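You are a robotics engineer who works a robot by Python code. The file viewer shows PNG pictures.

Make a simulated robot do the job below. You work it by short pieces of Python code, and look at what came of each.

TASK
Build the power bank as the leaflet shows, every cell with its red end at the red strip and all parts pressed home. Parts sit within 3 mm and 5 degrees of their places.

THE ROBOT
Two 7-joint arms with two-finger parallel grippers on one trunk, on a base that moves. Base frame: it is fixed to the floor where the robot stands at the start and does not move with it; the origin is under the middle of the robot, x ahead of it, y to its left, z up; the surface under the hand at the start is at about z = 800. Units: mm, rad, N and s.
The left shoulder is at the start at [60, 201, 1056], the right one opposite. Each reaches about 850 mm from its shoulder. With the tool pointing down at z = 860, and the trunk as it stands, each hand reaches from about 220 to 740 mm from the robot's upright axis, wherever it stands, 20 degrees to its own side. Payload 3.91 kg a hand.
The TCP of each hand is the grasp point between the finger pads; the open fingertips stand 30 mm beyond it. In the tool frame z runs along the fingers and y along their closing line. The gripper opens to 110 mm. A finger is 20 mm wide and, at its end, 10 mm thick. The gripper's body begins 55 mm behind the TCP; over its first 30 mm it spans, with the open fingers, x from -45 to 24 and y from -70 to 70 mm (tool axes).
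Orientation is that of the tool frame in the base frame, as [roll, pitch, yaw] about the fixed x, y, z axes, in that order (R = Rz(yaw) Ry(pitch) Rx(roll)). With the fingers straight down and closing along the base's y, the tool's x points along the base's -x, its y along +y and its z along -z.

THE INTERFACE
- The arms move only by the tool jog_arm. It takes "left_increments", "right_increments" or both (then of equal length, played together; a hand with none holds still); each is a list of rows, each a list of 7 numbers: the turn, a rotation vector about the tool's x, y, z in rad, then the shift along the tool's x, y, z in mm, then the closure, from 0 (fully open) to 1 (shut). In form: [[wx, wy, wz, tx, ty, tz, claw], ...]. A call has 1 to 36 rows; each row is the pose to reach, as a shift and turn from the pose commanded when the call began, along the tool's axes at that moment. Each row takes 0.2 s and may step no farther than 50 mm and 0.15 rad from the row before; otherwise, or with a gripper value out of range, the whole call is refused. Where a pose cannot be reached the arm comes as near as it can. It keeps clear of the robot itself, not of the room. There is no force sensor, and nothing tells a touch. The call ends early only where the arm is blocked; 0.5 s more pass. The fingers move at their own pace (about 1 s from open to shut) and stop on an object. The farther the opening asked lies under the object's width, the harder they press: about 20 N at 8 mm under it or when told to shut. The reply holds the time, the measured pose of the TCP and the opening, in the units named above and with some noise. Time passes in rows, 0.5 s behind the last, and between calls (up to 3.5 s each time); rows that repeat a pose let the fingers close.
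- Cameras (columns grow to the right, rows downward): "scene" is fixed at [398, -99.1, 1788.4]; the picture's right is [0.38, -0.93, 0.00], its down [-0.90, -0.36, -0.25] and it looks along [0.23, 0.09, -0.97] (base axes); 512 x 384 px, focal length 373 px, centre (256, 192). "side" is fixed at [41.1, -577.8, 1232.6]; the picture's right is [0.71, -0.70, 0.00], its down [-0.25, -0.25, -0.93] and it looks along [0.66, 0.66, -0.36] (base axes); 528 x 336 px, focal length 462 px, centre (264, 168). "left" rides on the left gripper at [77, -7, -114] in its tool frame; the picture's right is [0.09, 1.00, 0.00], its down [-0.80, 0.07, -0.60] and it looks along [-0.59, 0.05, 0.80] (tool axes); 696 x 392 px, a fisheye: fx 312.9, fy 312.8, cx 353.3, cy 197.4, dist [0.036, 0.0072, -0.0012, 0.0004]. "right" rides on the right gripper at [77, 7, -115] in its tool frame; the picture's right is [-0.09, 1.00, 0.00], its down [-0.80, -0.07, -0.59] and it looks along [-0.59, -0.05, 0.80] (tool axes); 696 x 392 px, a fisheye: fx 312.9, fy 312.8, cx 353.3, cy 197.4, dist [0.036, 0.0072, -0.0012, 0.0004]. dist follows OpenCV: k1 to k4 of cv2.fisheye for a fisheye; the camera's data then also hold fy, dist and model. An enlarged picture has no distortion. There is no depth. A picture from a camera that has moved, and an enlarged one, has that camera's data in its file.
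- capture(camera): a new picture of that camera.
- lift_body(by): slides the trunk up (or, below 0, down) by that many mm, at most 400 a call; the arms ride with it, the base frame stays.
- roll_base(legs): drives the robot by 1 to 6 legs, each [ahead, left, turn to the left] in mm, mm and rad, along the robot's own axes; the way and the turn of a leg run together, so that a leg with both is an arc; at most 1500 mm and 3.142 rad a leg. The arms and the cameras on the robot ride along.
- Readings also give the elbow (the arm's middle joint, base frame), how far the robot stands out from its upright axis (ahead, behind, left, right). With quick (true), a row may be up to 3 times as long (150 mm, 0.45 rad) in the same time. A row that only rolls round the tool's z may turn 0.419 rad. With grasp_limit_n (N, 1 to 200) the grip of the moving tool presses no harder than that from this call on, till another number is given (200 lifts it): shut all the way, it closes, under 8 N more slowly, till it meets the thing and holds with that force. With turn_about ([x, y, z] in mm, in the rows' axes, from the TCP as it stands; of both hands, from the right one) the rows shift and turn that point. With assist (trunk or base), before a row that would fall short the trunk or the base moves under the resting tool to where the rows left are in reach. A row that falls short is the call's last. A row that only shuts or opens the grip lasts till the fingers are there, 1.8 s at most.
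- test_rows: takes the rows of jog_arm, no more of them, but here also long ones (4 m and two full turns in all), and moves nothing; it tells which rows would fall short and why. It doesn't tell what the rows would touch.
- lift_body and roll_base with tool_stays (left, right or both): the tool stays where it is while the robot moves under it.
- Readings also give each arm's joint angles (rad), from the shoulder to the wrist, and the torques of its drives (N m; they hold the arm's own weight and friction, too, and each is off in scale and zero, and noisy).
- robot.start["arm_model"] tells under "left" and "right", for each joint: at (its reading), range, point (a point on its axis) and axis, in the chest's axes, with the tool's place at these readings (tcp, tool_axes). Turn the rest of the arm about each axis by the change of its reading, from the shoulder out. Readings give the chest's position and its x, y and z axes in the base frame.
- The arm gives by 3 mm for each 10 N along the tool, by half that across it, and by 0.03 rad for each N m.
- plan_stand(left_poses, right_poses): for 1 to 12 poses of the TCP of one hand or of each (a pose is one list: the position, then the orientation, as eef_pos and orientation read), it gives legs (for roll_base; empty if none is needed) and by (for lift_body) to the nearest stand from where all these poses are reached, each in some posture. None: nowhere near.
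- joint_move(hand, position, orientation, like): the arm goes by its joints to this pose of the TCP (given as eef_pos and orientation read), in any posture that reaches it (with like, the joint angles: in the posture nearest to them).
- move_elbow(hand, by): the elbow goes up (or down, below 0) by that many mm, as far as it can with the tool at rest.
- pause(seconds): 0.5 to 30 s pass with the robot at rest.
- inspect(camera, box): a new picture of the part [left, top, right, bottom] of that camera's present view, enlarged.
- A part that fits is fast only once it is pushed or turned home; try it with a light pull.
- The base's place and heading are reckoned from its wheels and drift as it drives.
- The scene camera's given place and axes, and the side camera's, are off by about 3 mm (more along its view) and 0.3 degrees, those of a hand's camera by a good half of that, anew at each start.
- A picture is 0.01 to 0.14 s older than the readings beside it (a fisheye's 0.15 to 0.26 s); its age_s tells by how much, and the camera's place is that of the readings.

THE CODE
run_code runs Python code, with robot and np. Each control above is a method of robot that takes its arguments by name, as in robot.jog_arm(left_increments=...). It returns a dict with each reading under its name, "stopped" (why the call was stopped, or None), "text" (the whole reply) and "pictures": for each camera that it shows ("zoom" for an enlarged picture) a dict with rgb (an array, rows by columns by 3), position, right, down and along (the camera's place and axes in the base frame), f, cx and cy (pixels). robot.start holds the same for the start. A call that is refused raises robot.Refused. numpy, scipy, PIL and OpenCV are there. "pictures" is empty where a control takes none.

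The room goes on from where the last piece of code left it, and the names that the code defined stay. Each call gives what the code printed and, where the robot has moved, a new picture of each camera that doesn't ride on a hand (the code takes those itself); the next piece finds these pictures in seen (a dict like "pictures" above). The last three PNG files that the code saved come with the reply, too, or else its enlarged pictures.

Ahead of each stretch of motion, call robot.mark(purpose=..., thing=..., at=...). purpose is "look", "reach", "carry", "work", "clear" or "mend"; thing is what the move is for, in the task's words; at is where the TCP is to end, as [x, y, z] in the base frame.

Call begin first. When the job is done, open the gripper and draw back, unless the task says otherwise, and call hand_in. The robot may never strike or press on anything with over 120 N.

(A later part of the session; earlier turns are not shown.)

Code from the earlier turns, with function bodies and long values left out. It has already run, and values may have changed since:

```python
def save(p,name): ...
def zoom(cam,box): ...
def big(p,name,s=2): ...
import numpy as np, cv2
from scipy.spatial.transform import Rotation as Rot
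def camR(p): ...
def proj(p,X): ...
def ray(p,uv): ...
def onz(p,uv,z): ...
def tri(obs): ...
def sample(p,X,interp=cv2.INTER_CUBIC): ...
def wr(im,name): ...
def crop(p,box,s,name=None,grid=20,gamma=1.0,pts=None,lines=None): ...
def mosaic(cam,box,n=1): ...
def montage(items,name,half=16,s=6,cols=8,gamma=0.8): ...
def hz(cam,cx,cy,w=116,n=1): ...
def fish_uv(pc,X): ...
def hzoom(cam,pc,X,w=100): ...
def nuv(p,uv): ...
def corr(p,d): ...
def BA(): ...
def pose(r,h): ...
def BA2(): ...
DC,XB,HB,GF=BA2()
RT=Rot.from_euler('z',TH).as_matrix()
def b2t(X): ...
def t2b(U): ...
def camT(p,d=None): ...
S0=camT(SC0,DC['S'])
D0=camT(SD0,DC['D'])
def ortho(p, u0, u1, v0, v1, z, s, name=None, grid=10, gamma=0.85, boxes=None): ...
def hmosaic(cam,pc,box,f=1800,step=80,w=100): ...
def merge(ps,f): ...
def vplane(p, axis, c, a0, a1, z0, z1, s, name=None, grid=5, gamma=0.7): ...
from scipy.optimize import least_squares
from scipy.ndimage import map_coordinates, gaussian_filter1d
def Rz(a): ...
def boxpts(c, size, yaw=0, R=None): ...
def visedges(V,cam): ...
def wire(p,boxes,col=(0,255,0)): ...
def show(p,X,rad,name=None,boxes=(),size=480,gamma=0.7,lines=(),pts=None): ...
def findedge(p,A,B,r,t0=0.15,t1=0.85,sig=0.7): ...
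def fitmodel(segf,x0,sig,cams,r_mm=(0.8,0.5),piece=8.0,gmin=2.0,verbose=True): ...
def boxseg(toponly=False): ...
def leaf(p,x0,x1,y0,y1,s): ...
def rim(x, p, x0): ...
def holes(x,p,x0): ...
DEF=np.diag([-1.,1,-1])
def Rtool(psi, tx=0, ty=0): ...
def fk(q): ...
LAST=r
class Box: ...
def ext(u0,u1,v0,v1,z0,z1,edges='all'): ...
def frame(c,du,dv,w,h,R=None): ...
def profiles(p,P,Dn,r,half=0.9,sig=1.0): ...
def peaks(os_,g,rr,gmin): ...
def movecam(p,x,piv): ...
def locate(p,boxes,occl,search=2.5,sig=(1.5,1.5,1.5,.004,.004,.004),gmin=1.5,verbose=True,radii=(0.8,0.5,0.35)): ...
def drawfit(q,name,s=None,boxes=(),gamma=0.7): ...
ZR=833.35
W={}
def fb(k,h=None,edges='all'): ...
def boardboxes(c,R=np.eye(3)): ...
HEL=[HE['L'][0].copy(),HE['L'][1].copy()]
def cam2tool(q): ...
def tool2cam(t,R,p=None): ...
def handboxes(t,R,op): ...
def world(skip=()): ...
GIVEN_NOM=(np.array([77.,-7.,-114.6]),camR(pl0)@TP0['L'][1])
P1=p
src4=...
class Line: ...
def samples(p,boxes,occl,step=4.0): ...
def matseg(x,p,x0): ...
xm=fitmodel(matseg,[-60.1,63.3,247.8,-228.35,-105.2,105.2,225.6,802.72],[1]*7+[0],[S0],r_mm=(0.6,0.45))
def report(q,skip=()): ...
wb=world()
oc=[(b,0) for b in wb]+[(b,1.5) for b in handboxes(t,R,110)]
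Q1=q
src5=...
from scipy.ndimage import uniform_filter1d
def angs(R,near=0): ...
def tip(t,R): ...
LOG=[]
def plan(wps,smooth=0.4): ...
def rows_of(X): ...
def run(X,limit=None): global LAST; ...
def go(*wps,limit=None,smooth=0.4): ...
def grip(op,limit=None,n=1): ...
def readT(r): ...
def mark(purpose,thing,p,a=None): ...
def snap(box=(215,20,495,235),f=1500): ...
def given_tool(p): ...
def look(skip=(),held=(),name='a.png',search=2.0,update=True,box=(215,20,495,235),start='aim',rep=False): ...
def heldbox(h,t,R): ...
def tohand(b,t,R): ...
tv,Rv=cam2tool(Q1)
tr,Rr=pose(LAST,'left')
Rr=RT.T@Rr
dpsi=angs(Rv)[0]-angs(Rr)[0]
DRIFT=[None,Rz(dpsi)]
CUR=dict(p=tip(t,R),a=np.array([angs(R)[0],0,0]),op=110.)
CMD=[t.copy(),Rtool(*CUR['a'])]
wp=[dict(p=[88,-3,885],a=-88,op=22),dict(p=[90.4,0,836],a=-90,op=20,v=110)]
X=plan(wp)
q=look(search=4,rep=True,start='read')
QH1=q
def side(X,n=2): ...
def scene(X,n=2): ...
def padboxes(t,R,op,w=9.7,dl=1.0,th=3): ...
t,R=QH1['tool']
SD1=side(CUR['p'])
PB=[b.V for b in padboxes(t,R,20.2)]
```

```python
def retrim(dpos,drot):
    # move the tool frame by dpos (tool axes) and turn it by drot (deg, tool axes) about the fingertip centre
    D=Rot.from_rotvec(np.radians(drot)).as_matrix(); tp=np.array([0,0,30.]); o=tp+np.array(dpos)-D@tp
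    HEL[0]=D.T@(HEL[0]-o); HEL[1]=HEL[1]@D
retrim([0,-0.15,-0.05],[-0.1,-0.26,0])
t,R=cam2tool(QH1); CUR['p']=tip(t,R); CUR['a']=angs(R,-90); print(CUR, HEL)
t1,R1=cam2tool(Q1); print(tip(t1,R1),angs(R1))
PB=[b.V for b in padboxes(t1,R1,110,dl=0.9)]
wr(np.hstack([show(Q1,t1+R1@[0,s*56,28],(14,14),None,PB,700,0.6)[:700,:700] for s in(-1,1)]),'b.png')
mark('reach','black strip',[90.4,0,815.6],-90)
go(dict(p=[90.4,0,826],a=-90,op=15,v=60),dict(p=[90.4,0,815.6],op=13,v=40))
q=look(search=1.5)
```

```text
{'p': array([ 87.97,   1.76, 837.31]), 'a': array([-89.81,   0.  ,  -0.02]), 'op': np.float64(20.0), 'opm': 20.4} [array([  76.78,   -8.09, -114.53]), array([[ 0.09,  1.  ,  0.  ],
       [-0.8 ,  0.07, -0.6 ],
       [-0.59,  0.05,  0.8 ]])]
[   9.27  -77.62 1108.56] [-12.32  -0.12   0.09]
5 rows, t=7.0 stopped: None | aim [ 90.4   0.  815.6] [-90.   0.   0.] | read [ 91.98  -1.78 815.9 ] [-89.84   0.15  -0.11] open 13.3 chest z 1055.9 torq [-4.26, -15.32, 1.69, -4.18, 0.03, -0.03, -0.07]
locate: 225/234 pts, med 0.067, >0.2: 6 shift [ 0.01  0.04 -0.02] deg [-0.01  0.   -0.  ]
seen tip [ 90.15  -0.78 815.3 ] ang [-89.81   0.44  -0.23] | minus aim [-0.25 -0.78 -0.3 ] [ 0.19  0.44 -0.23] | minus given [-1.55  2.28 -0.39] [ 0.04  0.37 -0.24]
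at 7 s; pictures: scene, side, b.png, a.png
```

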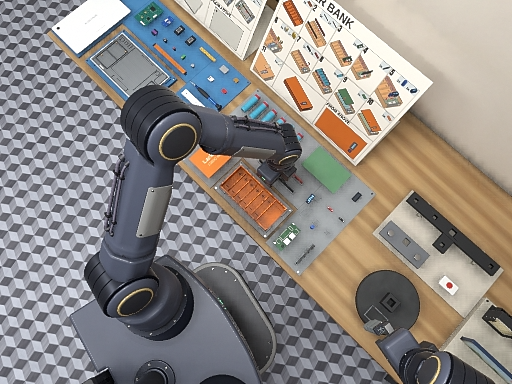

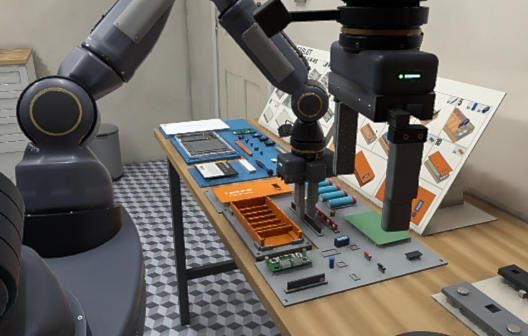

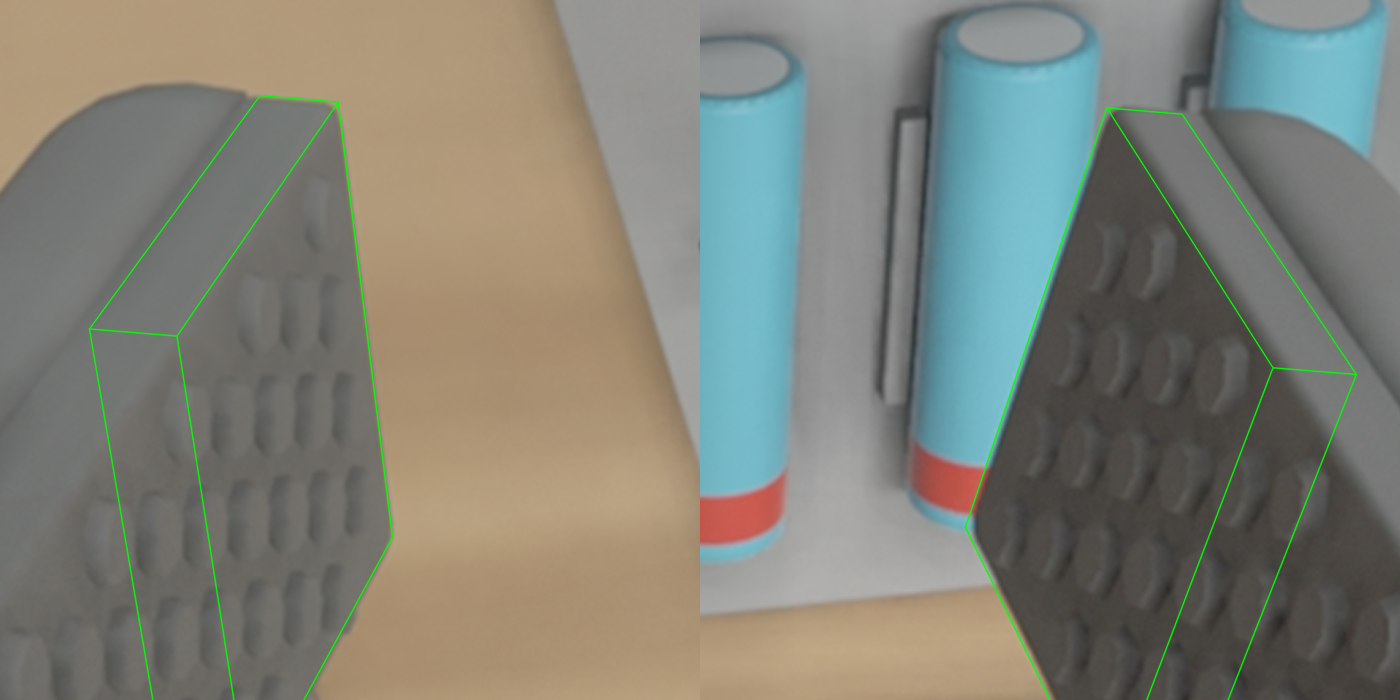

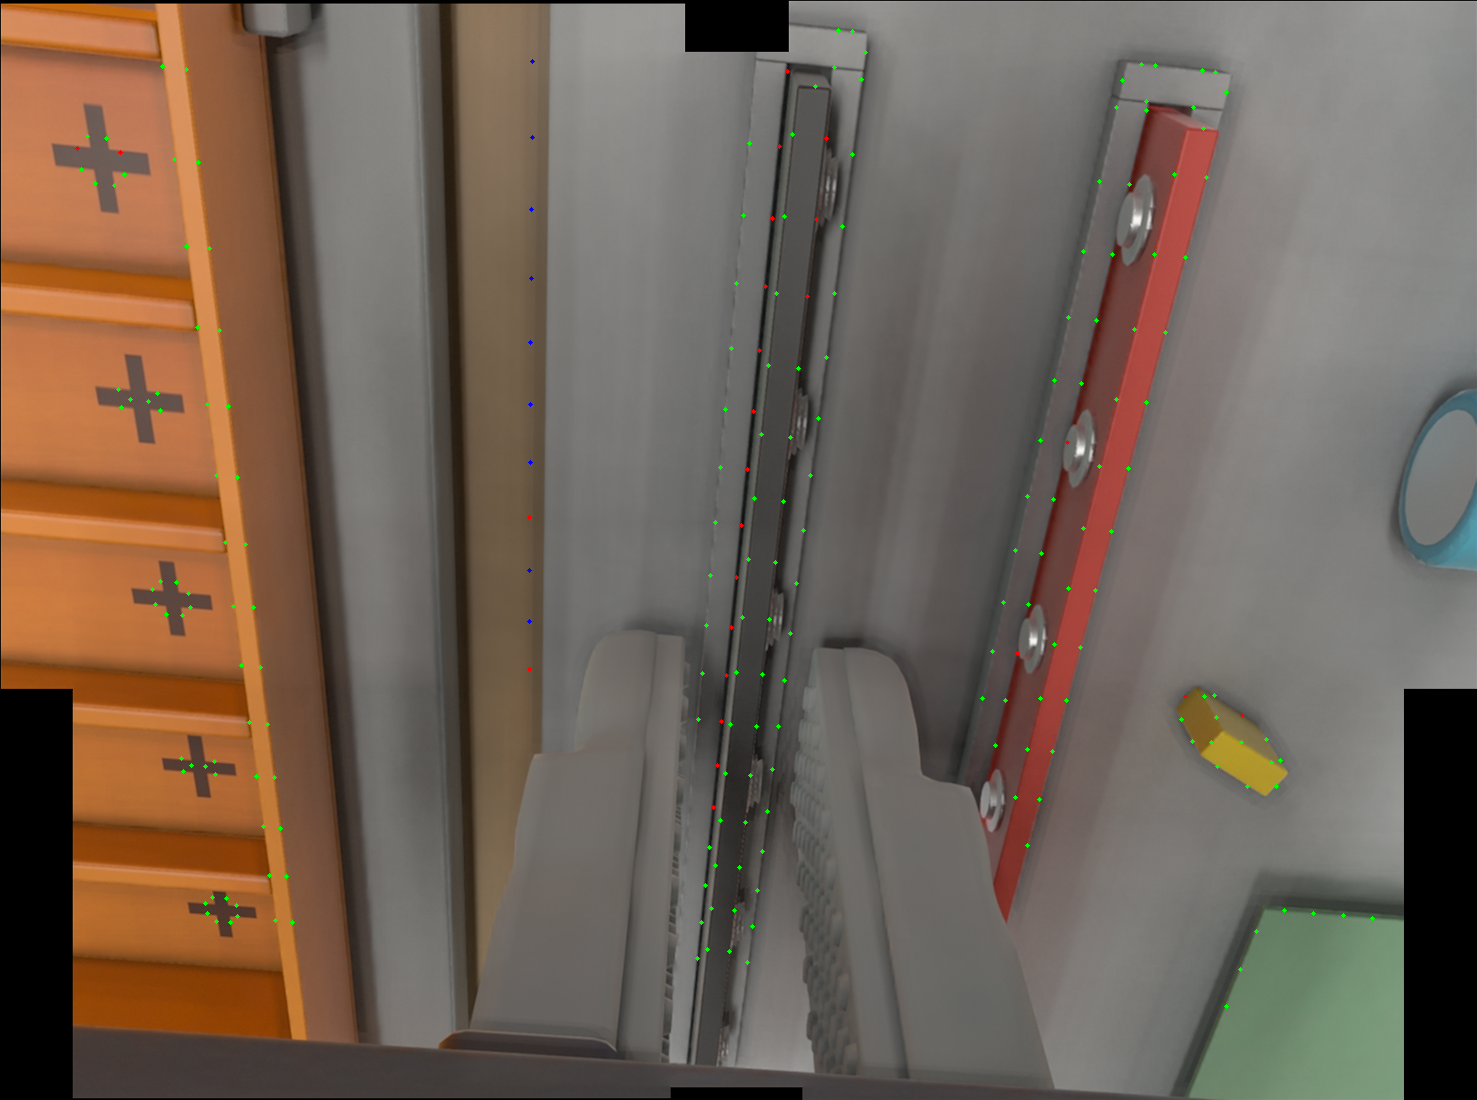

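```python
W['mat']=[l for l in W['mat'] if not(abs(l.A[0]-63.49)<.1 and abs(l.B[0]-63.49)<.1)]
grip(0,limit=8)
q=look(search=1.0,rep=True)
t,R=q['tool']; H=tohand(W['bstrip'][0],t,R); print(H.c, Rot.from_matrix(H.R@DEF).as_rotvec(degrees=True))
show(side(CUR['p']),CUR['p'],(32,20),'b.png',[],1200,gamma=0.55);
```

```text
1 rows, t=8.6 stopped: None | aim [ 90.15  -0.78 815.3 ] [-89.81   0.44  -0.23] | read [ 92.86  -2.86 815.9 ] [-89.96  -0.03  -0.11] open 3.4 chest z 1055.9 torq [-3.6, -14.1, 0.82, -2.8, 0.13, 0.68, 0.04]
locate: 195/195 pts, med 0.060, >0.2: 12 shift [-0.01  0.   -0.  ] deg [-0. -0.  0.]
seen tip [ 90.63  -0.84 815.37] ang [-89.95   0.1   -0.25] | minus aim [ 0.48 -0.06  0.07] [-0.13 -0.34 -0.02] | minus given [-0.18  1.74 -1.32] [ 0.11  0.16 -0.19]
case(28) [0.02 0.  ]; marks(36) [ 0.06 -0.  ]; fuse(15) [-0.01  0.01]; pad(7) [-0.11 -0.04]; rstrip(28) [ 0.05 -0.05]; bstrip(17) [-0.03 -0.05]; stands(64) [-0.03  0.01]
[ 0.82 -0.23 26.77] [ -0.28   0.12 -89.95]
at 9 s; pictures: scene, side, a.png, b.png
```

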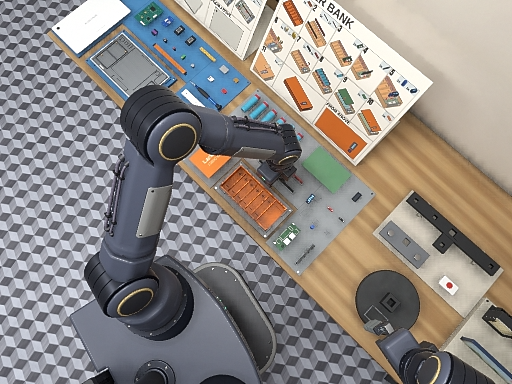

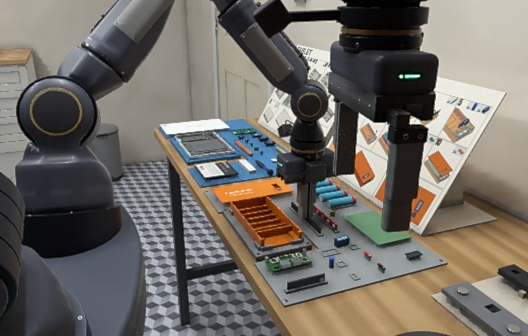

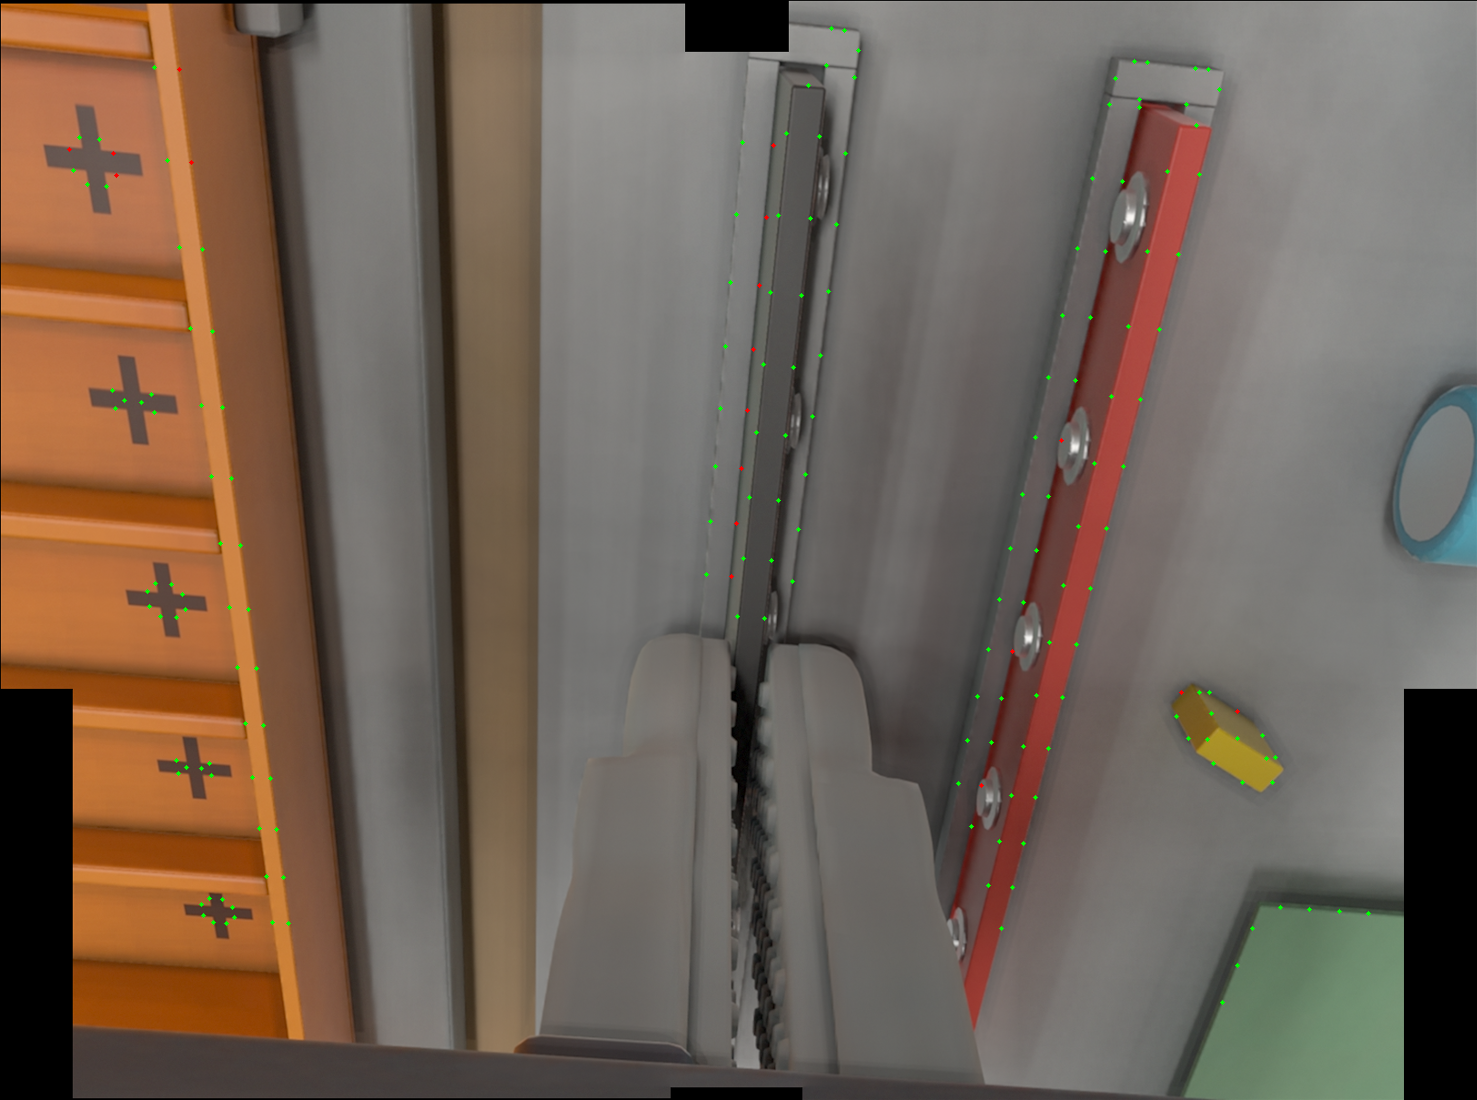

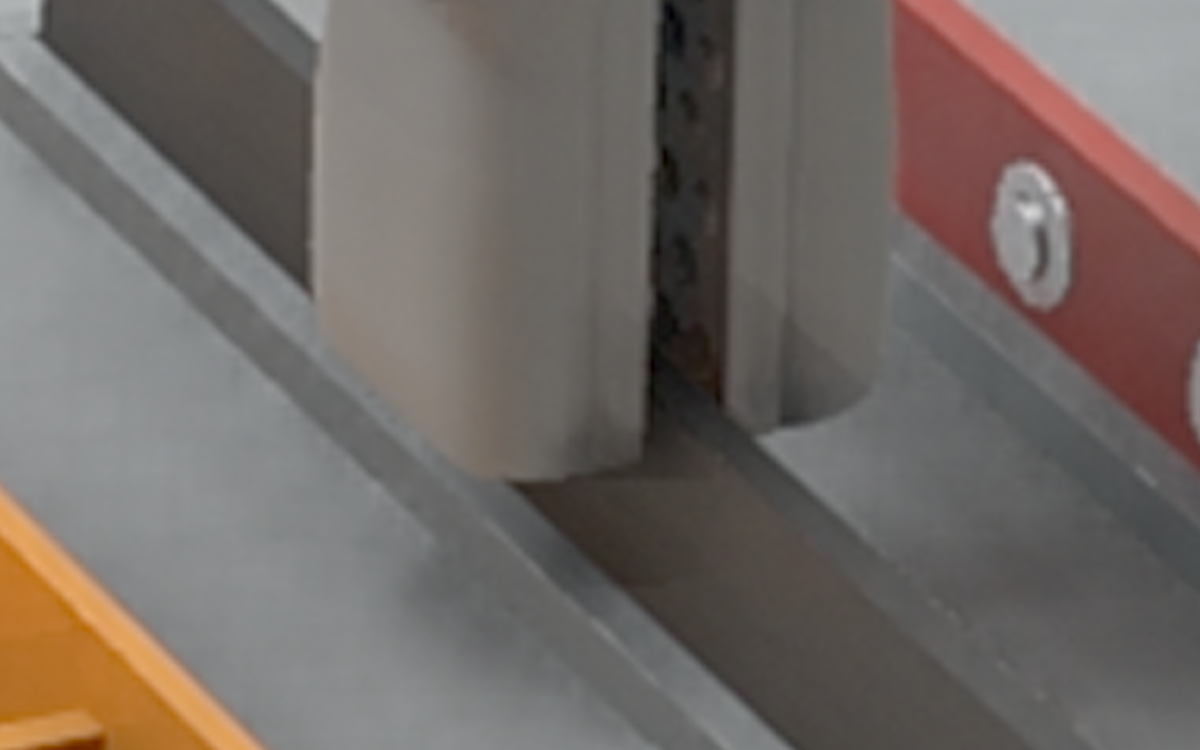

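```python
src6='''
def fitbox(bs,cams,occl,sig=(.5,.5,.3,1,1,.7),radii=(0.8,0.5,0.35),search=0,piv=None,step=2.5,gmin=1.2,verbose=True):
    """rigid fit of a group of boxes to the edges in the cameras; sig: mm and degrees in the table axes"""
    sig=np.array(sig,float); piv=bs[0].c.copy() if piv is None else np.array(piv,float); x=np.zeros(6)
    def moved(x):
        R=Rot.from_rotvec(np.radians(x[3:])).as_matrix(); return [Box(piv+R@(b.c-piv)+x[:3],b.size,R=R@b.R,edges=b.edges) for b in bs],R
    if search>0:
        gr=np.arange(-search,search+.01,0.2); gz=np.arange(-min(search,2*sig[2]),min(search,2*sig[2])+.01,0.2); T=np.stack(np.meshgrid(gr,gr,gz),-1).reshape(-1,3); sc=0; N=0
        for p in cams:
            P,Dn,ID=samples(p,bs,occl+[(b,0) for b in bs],step)
            if not len(P): continue
            k=p['f']/((P-p['position'])@camR(p)[2]); m,n,os_,g=profiles(p,P,Dn,search*1.8*k.max(),sig=1.3); g=np.minimum(g,6)
            J=np.stack([((proj(p,P+e)-m)*n).sum(1) for e in np.eye(3)],1)
            sc=sc+g[np.arange(len(P))[None],np.clip(np.round((T@J.T-os_[0])*2).astype(int),0,len(os_)-1)].sum(1)
        x[:3]=T[(sc*(1-0.05*(T**2).sum(1)/search**2)).argmax()]
    for rr in radii:
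        B,R=moved(x); M=[]
        for p in cams:
            P,Dn,ID=samples(p,B,occl+[(b,0) for b in B],step)
            if not len(P): continue
            k=p['f']/((P-p['position'])@camR(p)[2]); rp=np.maximum(rr*k,1.3)
            m,n,os_,g=profiles(p,P,Dn,rp.max(),sig=1.0 if k.mean()>5 else 0.7); o,ok=peaks(os_,g,rp,gmin)
            M.append((p,((P-x[:3]-piv)@R)[ok],(m+o[:,None]*n)[ok],n[ok],k[ok]))
        def f(y):
            z=y*sig; R=Rot.from_rotvec(np.radians(z[3:])).as_matrix()
            return np.concatenate([((proj(p,L@R.T+piv+z[:3])-t)*n).sum(1)/k/(0.1 if k.mean()>5 else 0.15) for p,L,t,n,k in M if len(L)]+[y])
        s=least_squares(f,x/sig,loss='cauchy',f_scale=1.5); x=s.x*sig
    B,R=moved(x); e=Rot.from_matrix(B[0].R).as_euler('xyz',degrees=True)
    if verbose: print('fit n',[len(m[1]) for m in M],'med %.2f'%(np.median(np.abs(s.fun[:-6]))*.1),'moved',x,'-> top',B[0].c,'rpy',e)
    return B
def occl(q=None,skip=()):
    oc=[(b,0) for b in world(skip)]
    if q is not None: oc+=[(b,0.3) for b in handboxes(*q['tool'],CUR.get('opm',CUR['op']))]
    return oc
def aim(h,top,yaw=0,near=None):
    """fingertip place and angles that put the held box h at top, level, with that yaw"""
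    R=Rz(yaw)@h.R.T; t=np.array(top,float)-R@h.c
    return tip(t,R),angs(R,CUR['a'][0] if near is None else near)
def two(q,X,rad,name,boxes=(),size=750,sd=None,g=(0.7,0.6)):
    sd=sd or side(X); V=[b.V for b in boxes]
    a=show(q,X,rad,None,V,size,g[0]); b=show(sd,X,rad,None,V,size,g[1]); h=min(len(a),len(b)); wr(np.hstack([a[:h],b[:h]]),name)
'''
open('geo.py','a').write(src6); exec(src6)
H.edges='all'; del W['bstrip']
p,a=aim(H,[-35.7,18.2,853]); print(p,a)
mark('carry','black strip',p,a)
go(dict(dz=16,v=60),dict(p=[70,3,862],a=-90),dict(p=[p[0]+4,p[1],864]),dict(p=p,a=a,v=70))
q=look(held=[H],search=2.5)
sd=side(CUR['p']+[0,-20,-8]); B=fitbox([heldbox(H,*q['tool'])],[q,sd],occl(q),sig=(.5,.4,.3,1,3,.7))
show(sd,CUR['p']+[0,-10,-8],(62,40),'b.png',[b.V for b in B],1300,0.6); show(q,CUR['p']+[0,35,-8],(25,40),'c.png',[b.V for b in B],650,0.6);
```

```text
[-35.47  17.36 849.77] [-89.95   0.1   -0.25]
9 rows, t=10.7 stopped: None | aim [-35.47  17.36 849.77] [-89.95   0.1   -0.25] | read [-34.24  16.67 850.2 ] [-89.9    0.21   0.  ] open 3.4 chest z 1055.9 torq [-3.13, -10.02, 1.09, -3.59, -0.07, -0.01, 0.07]
locate: 142/142 pts, med 0.055, >0.2: 16 shift [ 0.   -0.02  0.07] deg [ 0.01  0.01 -0.  ]
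seen tip [-35.27  18.18 851.85] ang [-90.12   0.24  -0.62] | minus aim [0.2  0.82 2.08] [-0.17  0.14 -0.37] | minus given [-1.   1.7  2.4] [-0.13  0.12 -0.58]
fit n [56, 20] med 0.06 moved [ 0.17  0.01  0.01 -0.31  5.79 -0.11] -> top [-35.31  19.05 855.09] rpy [-0.71  5.93 -0.3 ]
at 11 s; pictures: scene, side, a.png, b.png, c.png
```

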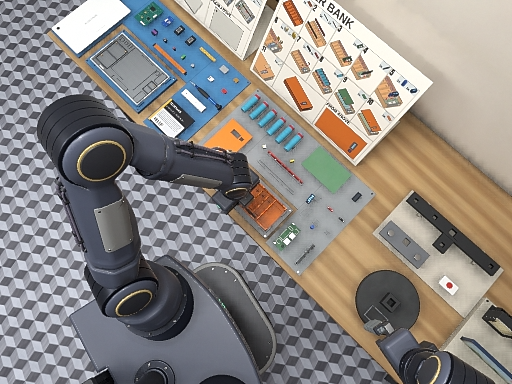

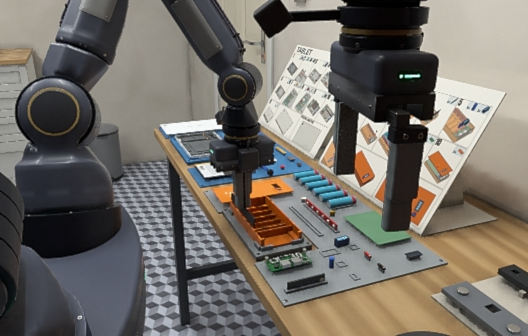

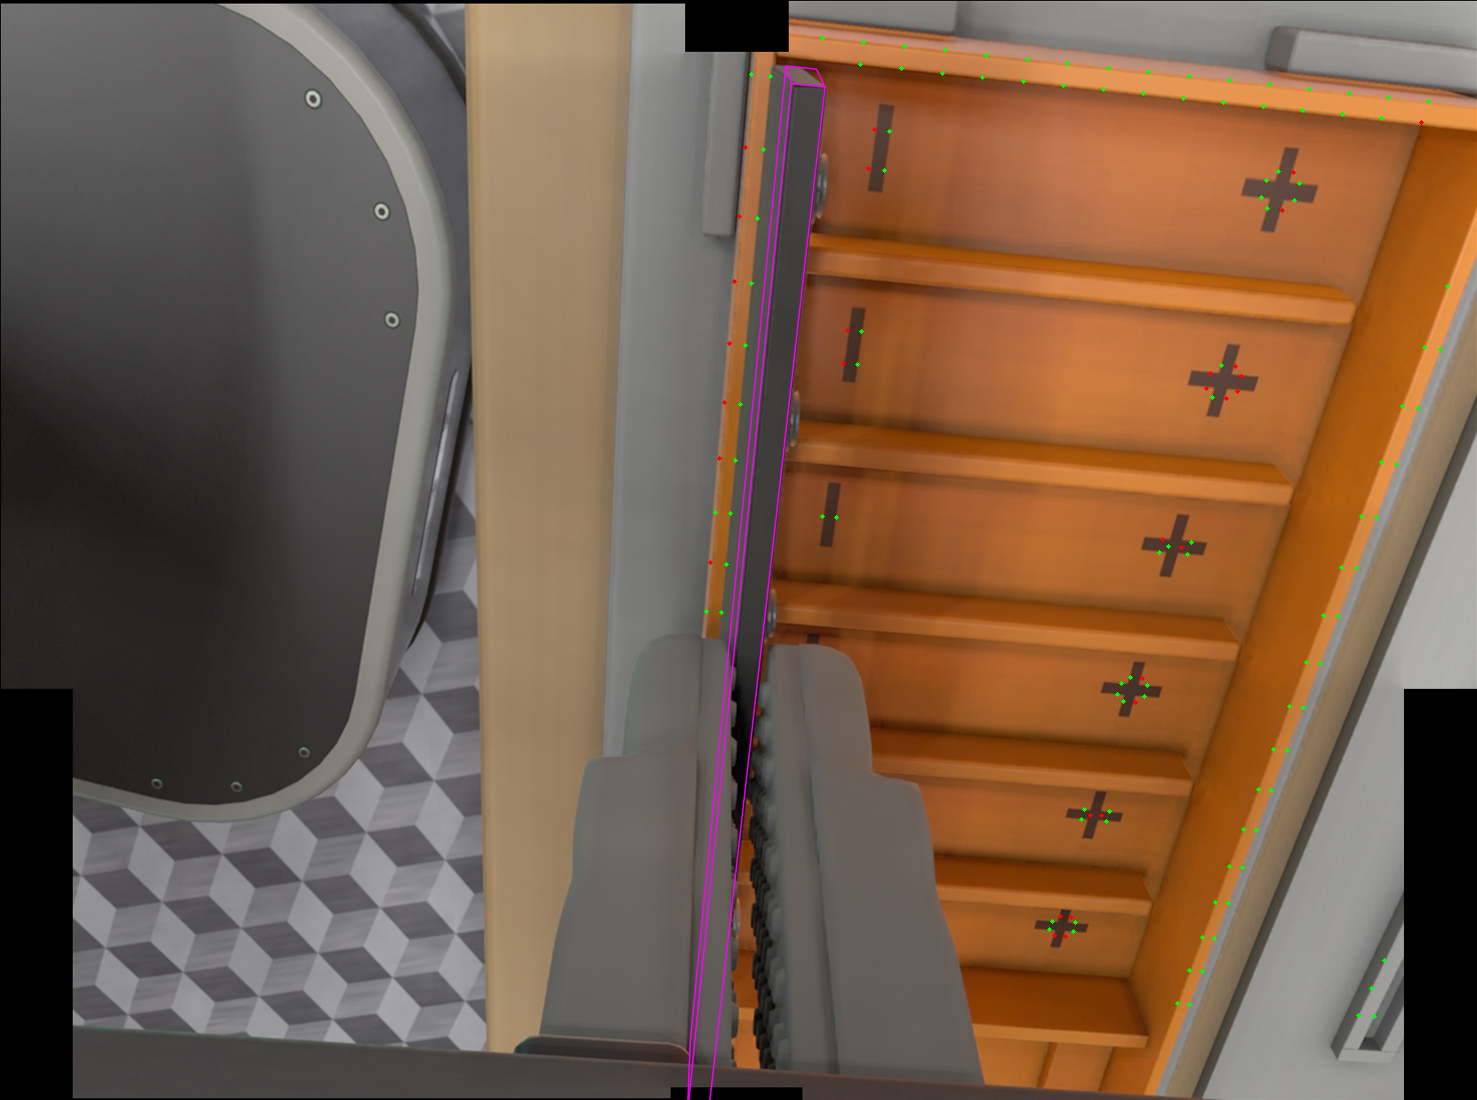

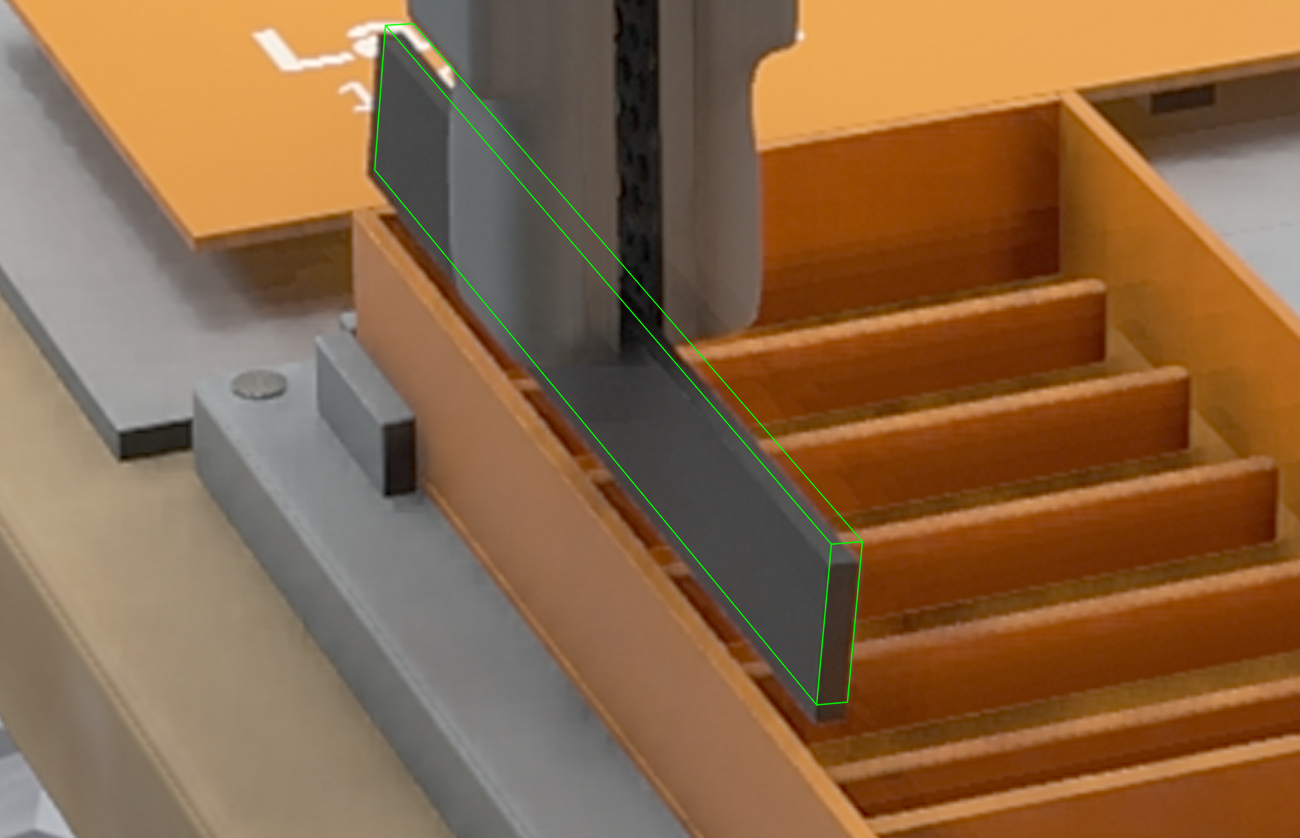

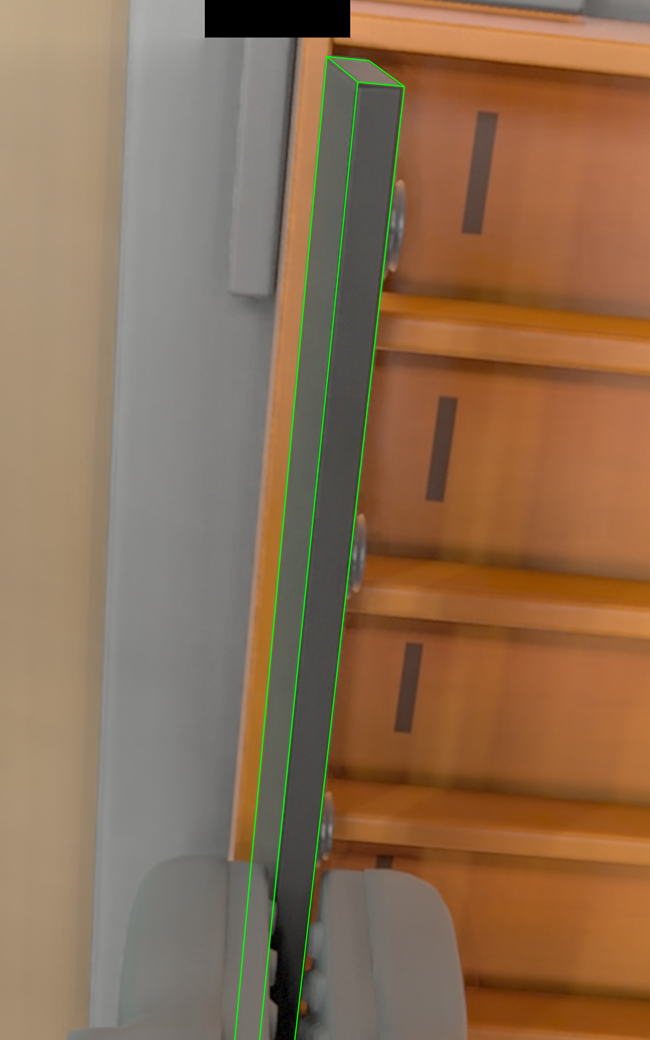

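```python
QB=q; SDB=sd
t,R=q['tool']; wb=world(); oc=[(b,0) for b in wb]+[(b,1.0) for b in handboxes(t,R,3.4)]+[(B[0],1.0)]
for dz in (0,-1,-2,-3):
    q2=tool2cam(t+[0,0,dz],Rtool(-90.1,0.2,-0.3),q)
    q2=locate(q2,wb,oc,search=0,sig=(2,2,2,.01,.01,.01),radii=(1.0,0.6,0.45,0.35),verbose=False); t2,R2=cam2tool(q2); r=q2['fit']['res']
    print(dz,tip(t2,R2),angs(R2,-90),len(r),np.log1p((r/.15)**2).mean())
V=[b.V for b in W['case']+W['marks']+W['ribs']]
show(q,[10,60,820],(42,30),'a.png',V,1450,0.9); show(q,[15,-15,820],(36,26),'b.png',V,1450,0.9);
```

```text
0 [-35.16  18.2  851.68] [-90.14   0.26  -0.71] 132 0.38038943112968066
-1 [-35.15  18.2  851.66] [-90.15   0.25  -0.71] 132 0.37750473172757615
-2 [-34.96  17.86 850.59] [-89.88  -0.07  -0.09] 103 0.13699224646169111
-3 [-34.76  17.87 849.31] [-90.04   0.9   -0.26] 89 0.3521242665513354
at 11 s; pictures: a.png, b.png
```

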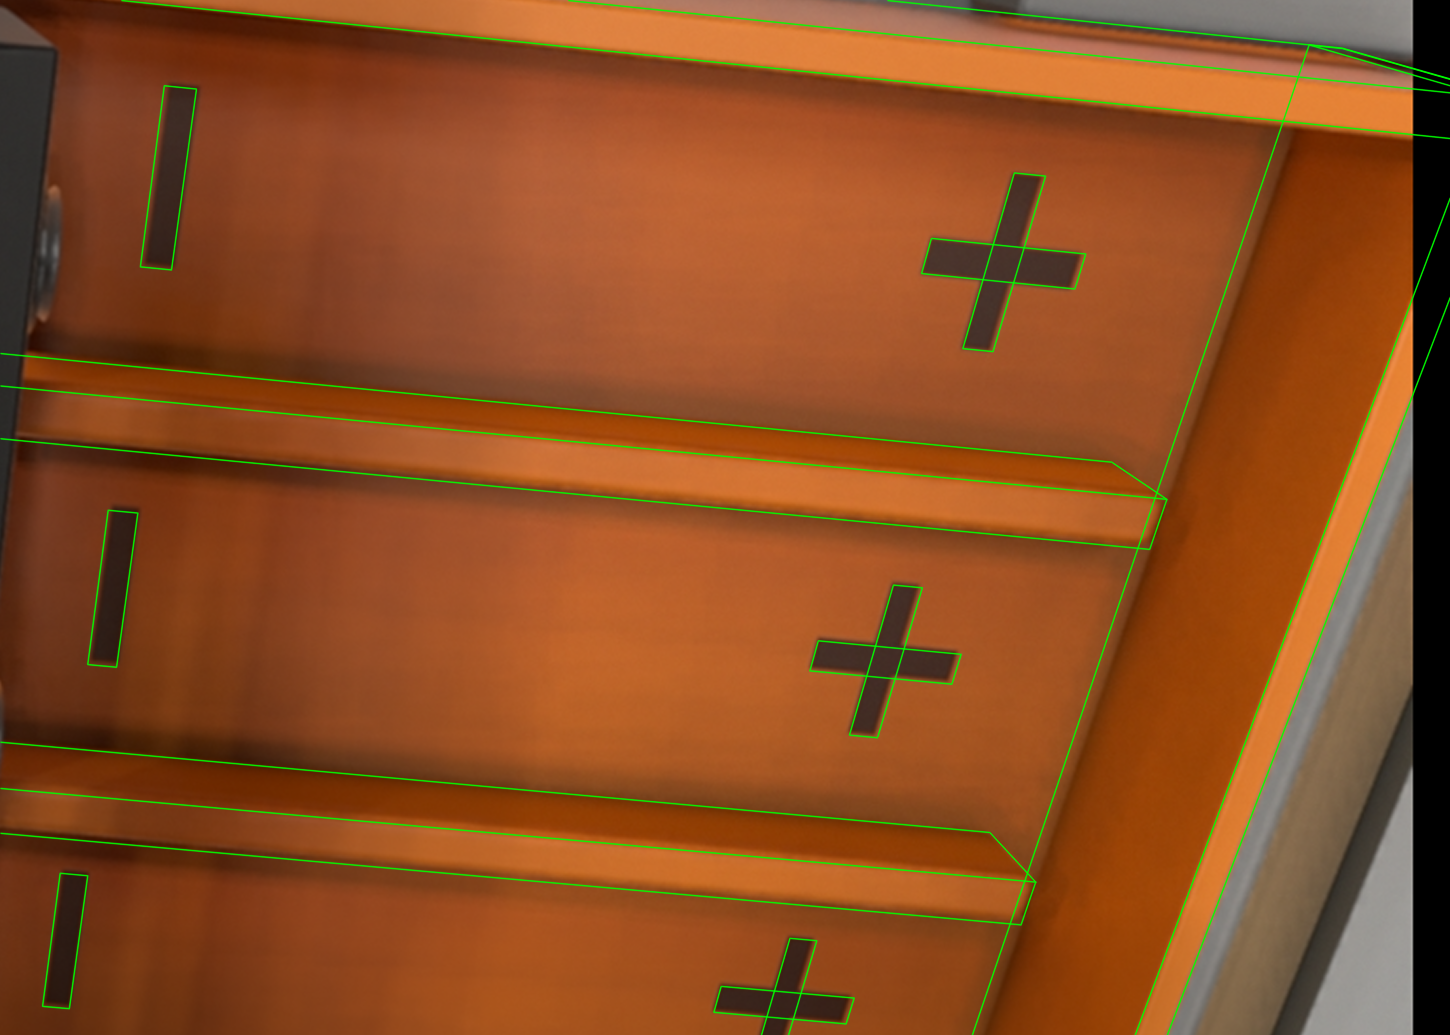

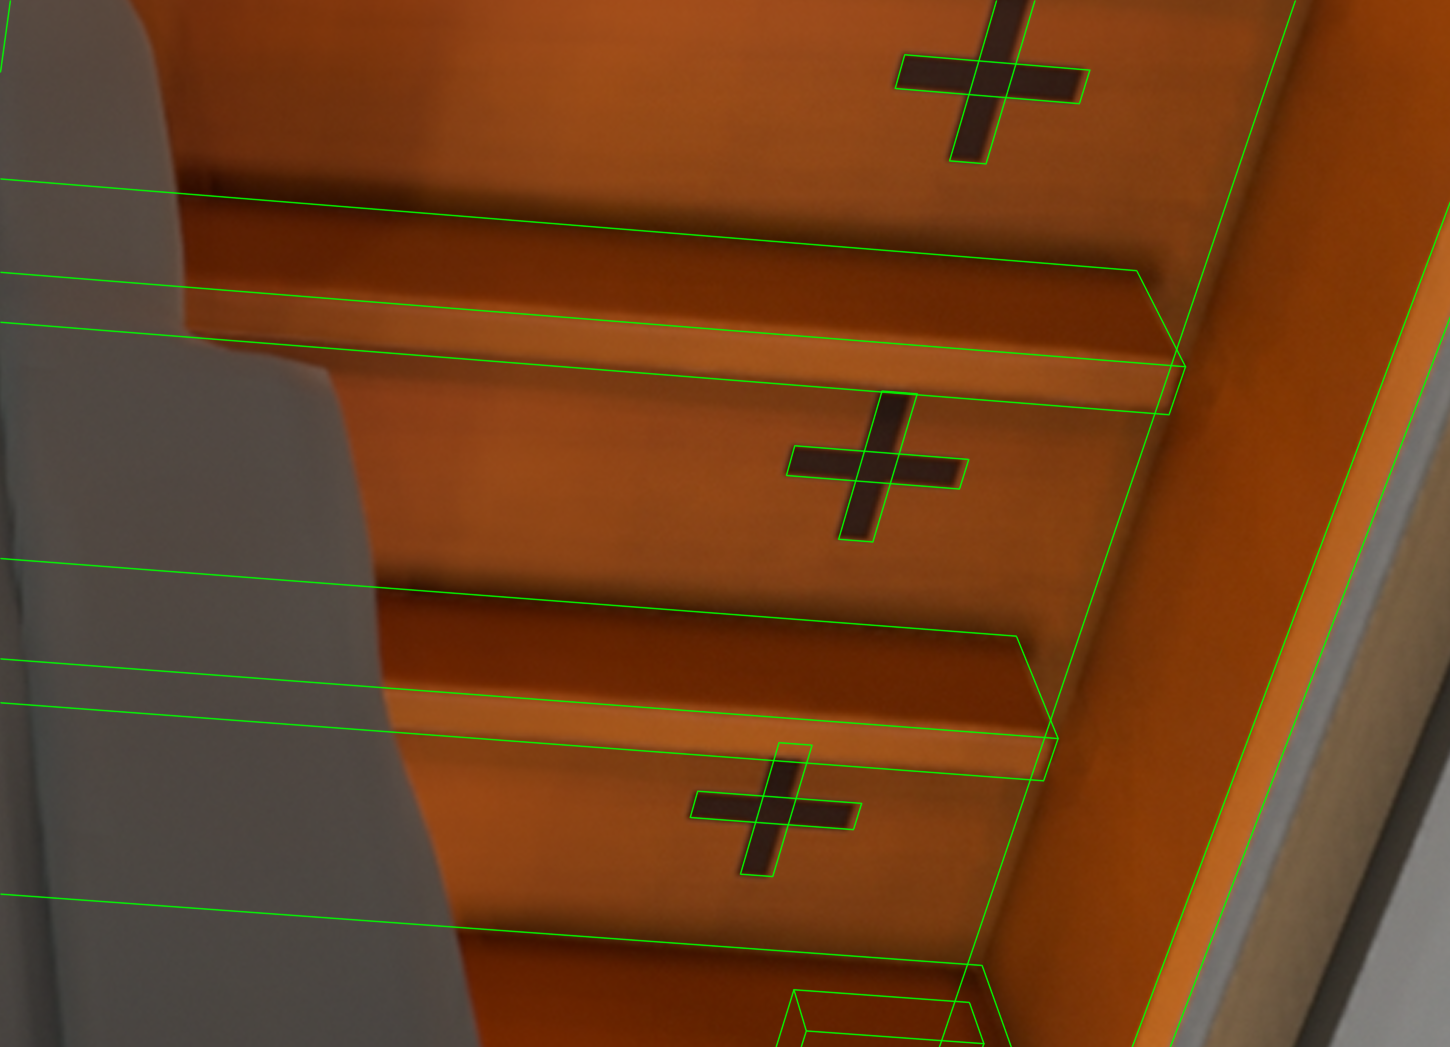

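```python
q2=tool2cam(t+[0,0,-1.5],Rtool(-90.0,0.1,-0.2),q)
q2=locate(q2,W['marks'],oc,search=0,sig=(2,2,2,.01,.01,.01),radii=(1.0,0.6,0.45,0.35),verbose=True); t2,R2=cam2tool(q2); print(tip(t2,R2),angs(R2,-90))
def prof(p,A,B,e,rng=2.0):
    A=np.array(A,float);B=np.array(B,float); o=np.arange(-rng,rng+.001,0.02); X=A+np.linspace(0,1,60)[:,None,None]*(B-A)+o[None,:,None]*np.array(e,float)
    I=sample(p,X).mean(0); g=np.linalg.norm(gaussian_filter1d(I,3,axis=0,order=1,mode='nearest'),axis=1)*50
    return [(round(o[i],2),int(g[i])) for i in range(1,len(g)-1) if g[i]>g[i-1] and g[i]>=g[i+1] and g[i]>12]
for nm,p in (('hand',q2),('handH1',QH1),('scene',S0),('side',D0)):
    print(nm)
    print(' far rim about 39.1',prof(p,[39.1,-20,ZR],[39.1,20,ZR],[1,0,0]))
    if nm!='handH1':
        print(' near rim about -39.1',prof(p,[-39.1,45,ZR],[-39.1,75,ZR],[1,0,0]))
        print(' end rim about 84.25',prof(p,[-20,84.25,ZR],[20,84.25,ZR],[0,1,0]))
show(q2,[10,60,820],(42,30),'a.png',[b.V for b in W['case'][:3]+W['marks']],1450,0.9);
```

```text
locate: 42/54 pts, med 0.046, >0.2: 0 shift [-0.52  0.72  2.22] deg [ 0.14 -0.03  0.15]
[-35.44  19.51 852.38] [-89.85   0.07  -0.06]
hand
 far rim about 39.1 [(np.float64(-0.66), 149), (np.float64(1.24), 216)]
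 near rim about -39.1 [(np.float64(-1.74), 53), (np.float64(-1.46), 241), (np.float64(-1.02), 153), (np.float64(-0.54), 36), (np.float64(0.68), 279)]
 end rim about 84.25 [(np.float64(-1.9), 13), (np.float64(-0.96), 45), (np.float64(-0.58), 59), (np.float64(-0.44), 63), (np.float64(-0.04), 15), (np.float64(0.3), 52), (np.float64(0.56), 412)]
handH1
 far rim about 39.1 [(np.float64(-1.88), 28), (np.float64(-0.84), 222), (np.float64(0.92), 236)]
scene
 far rim about 39.1 [(np.float64(-1.5), 44), (np.float64(-0.92), 328), (np.float64(-0.36), 65), (np.float64(0.32), 60), (np.float64(0.86), 228)]
 near rim about -39.1 [(np.float64(-1.9), 19), (np.float64(-1.48), 55), (np.float64(-0.94), 303), (np.float64(-0.38), 64), (np.float64(0.26), 56), (np.float64(0.8), 303), (np.float64(1.36), 70)]
 end rim about 84.25 [(np.float64(-1.56), 52), (np.float64(-0.96), 412), (np.float64(-0.36), 68), (np.float64(0.84), 162)]
side
 far rim about 39.1 [(np.float64(-1.74), 20), (np.float64(-1.0), 180), (np.float64(-0.24), 17), (np.float64(0.98), 103)]
 near rim about -39.1 [(np.float64(-1.62), 30), (np.float64(-1.02), 183), (np.float64(-0.4), 35), (np.float64(0.38), 54), (np.float64(1.06), 351), (np.float64(1.82), 36)]
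 end rim about 84.25 [(np.float64(-1.06), 138), (np.float64(0.46), 37), (np.float64(1.54), 25)]
at 11 s; pictures: a.png
```

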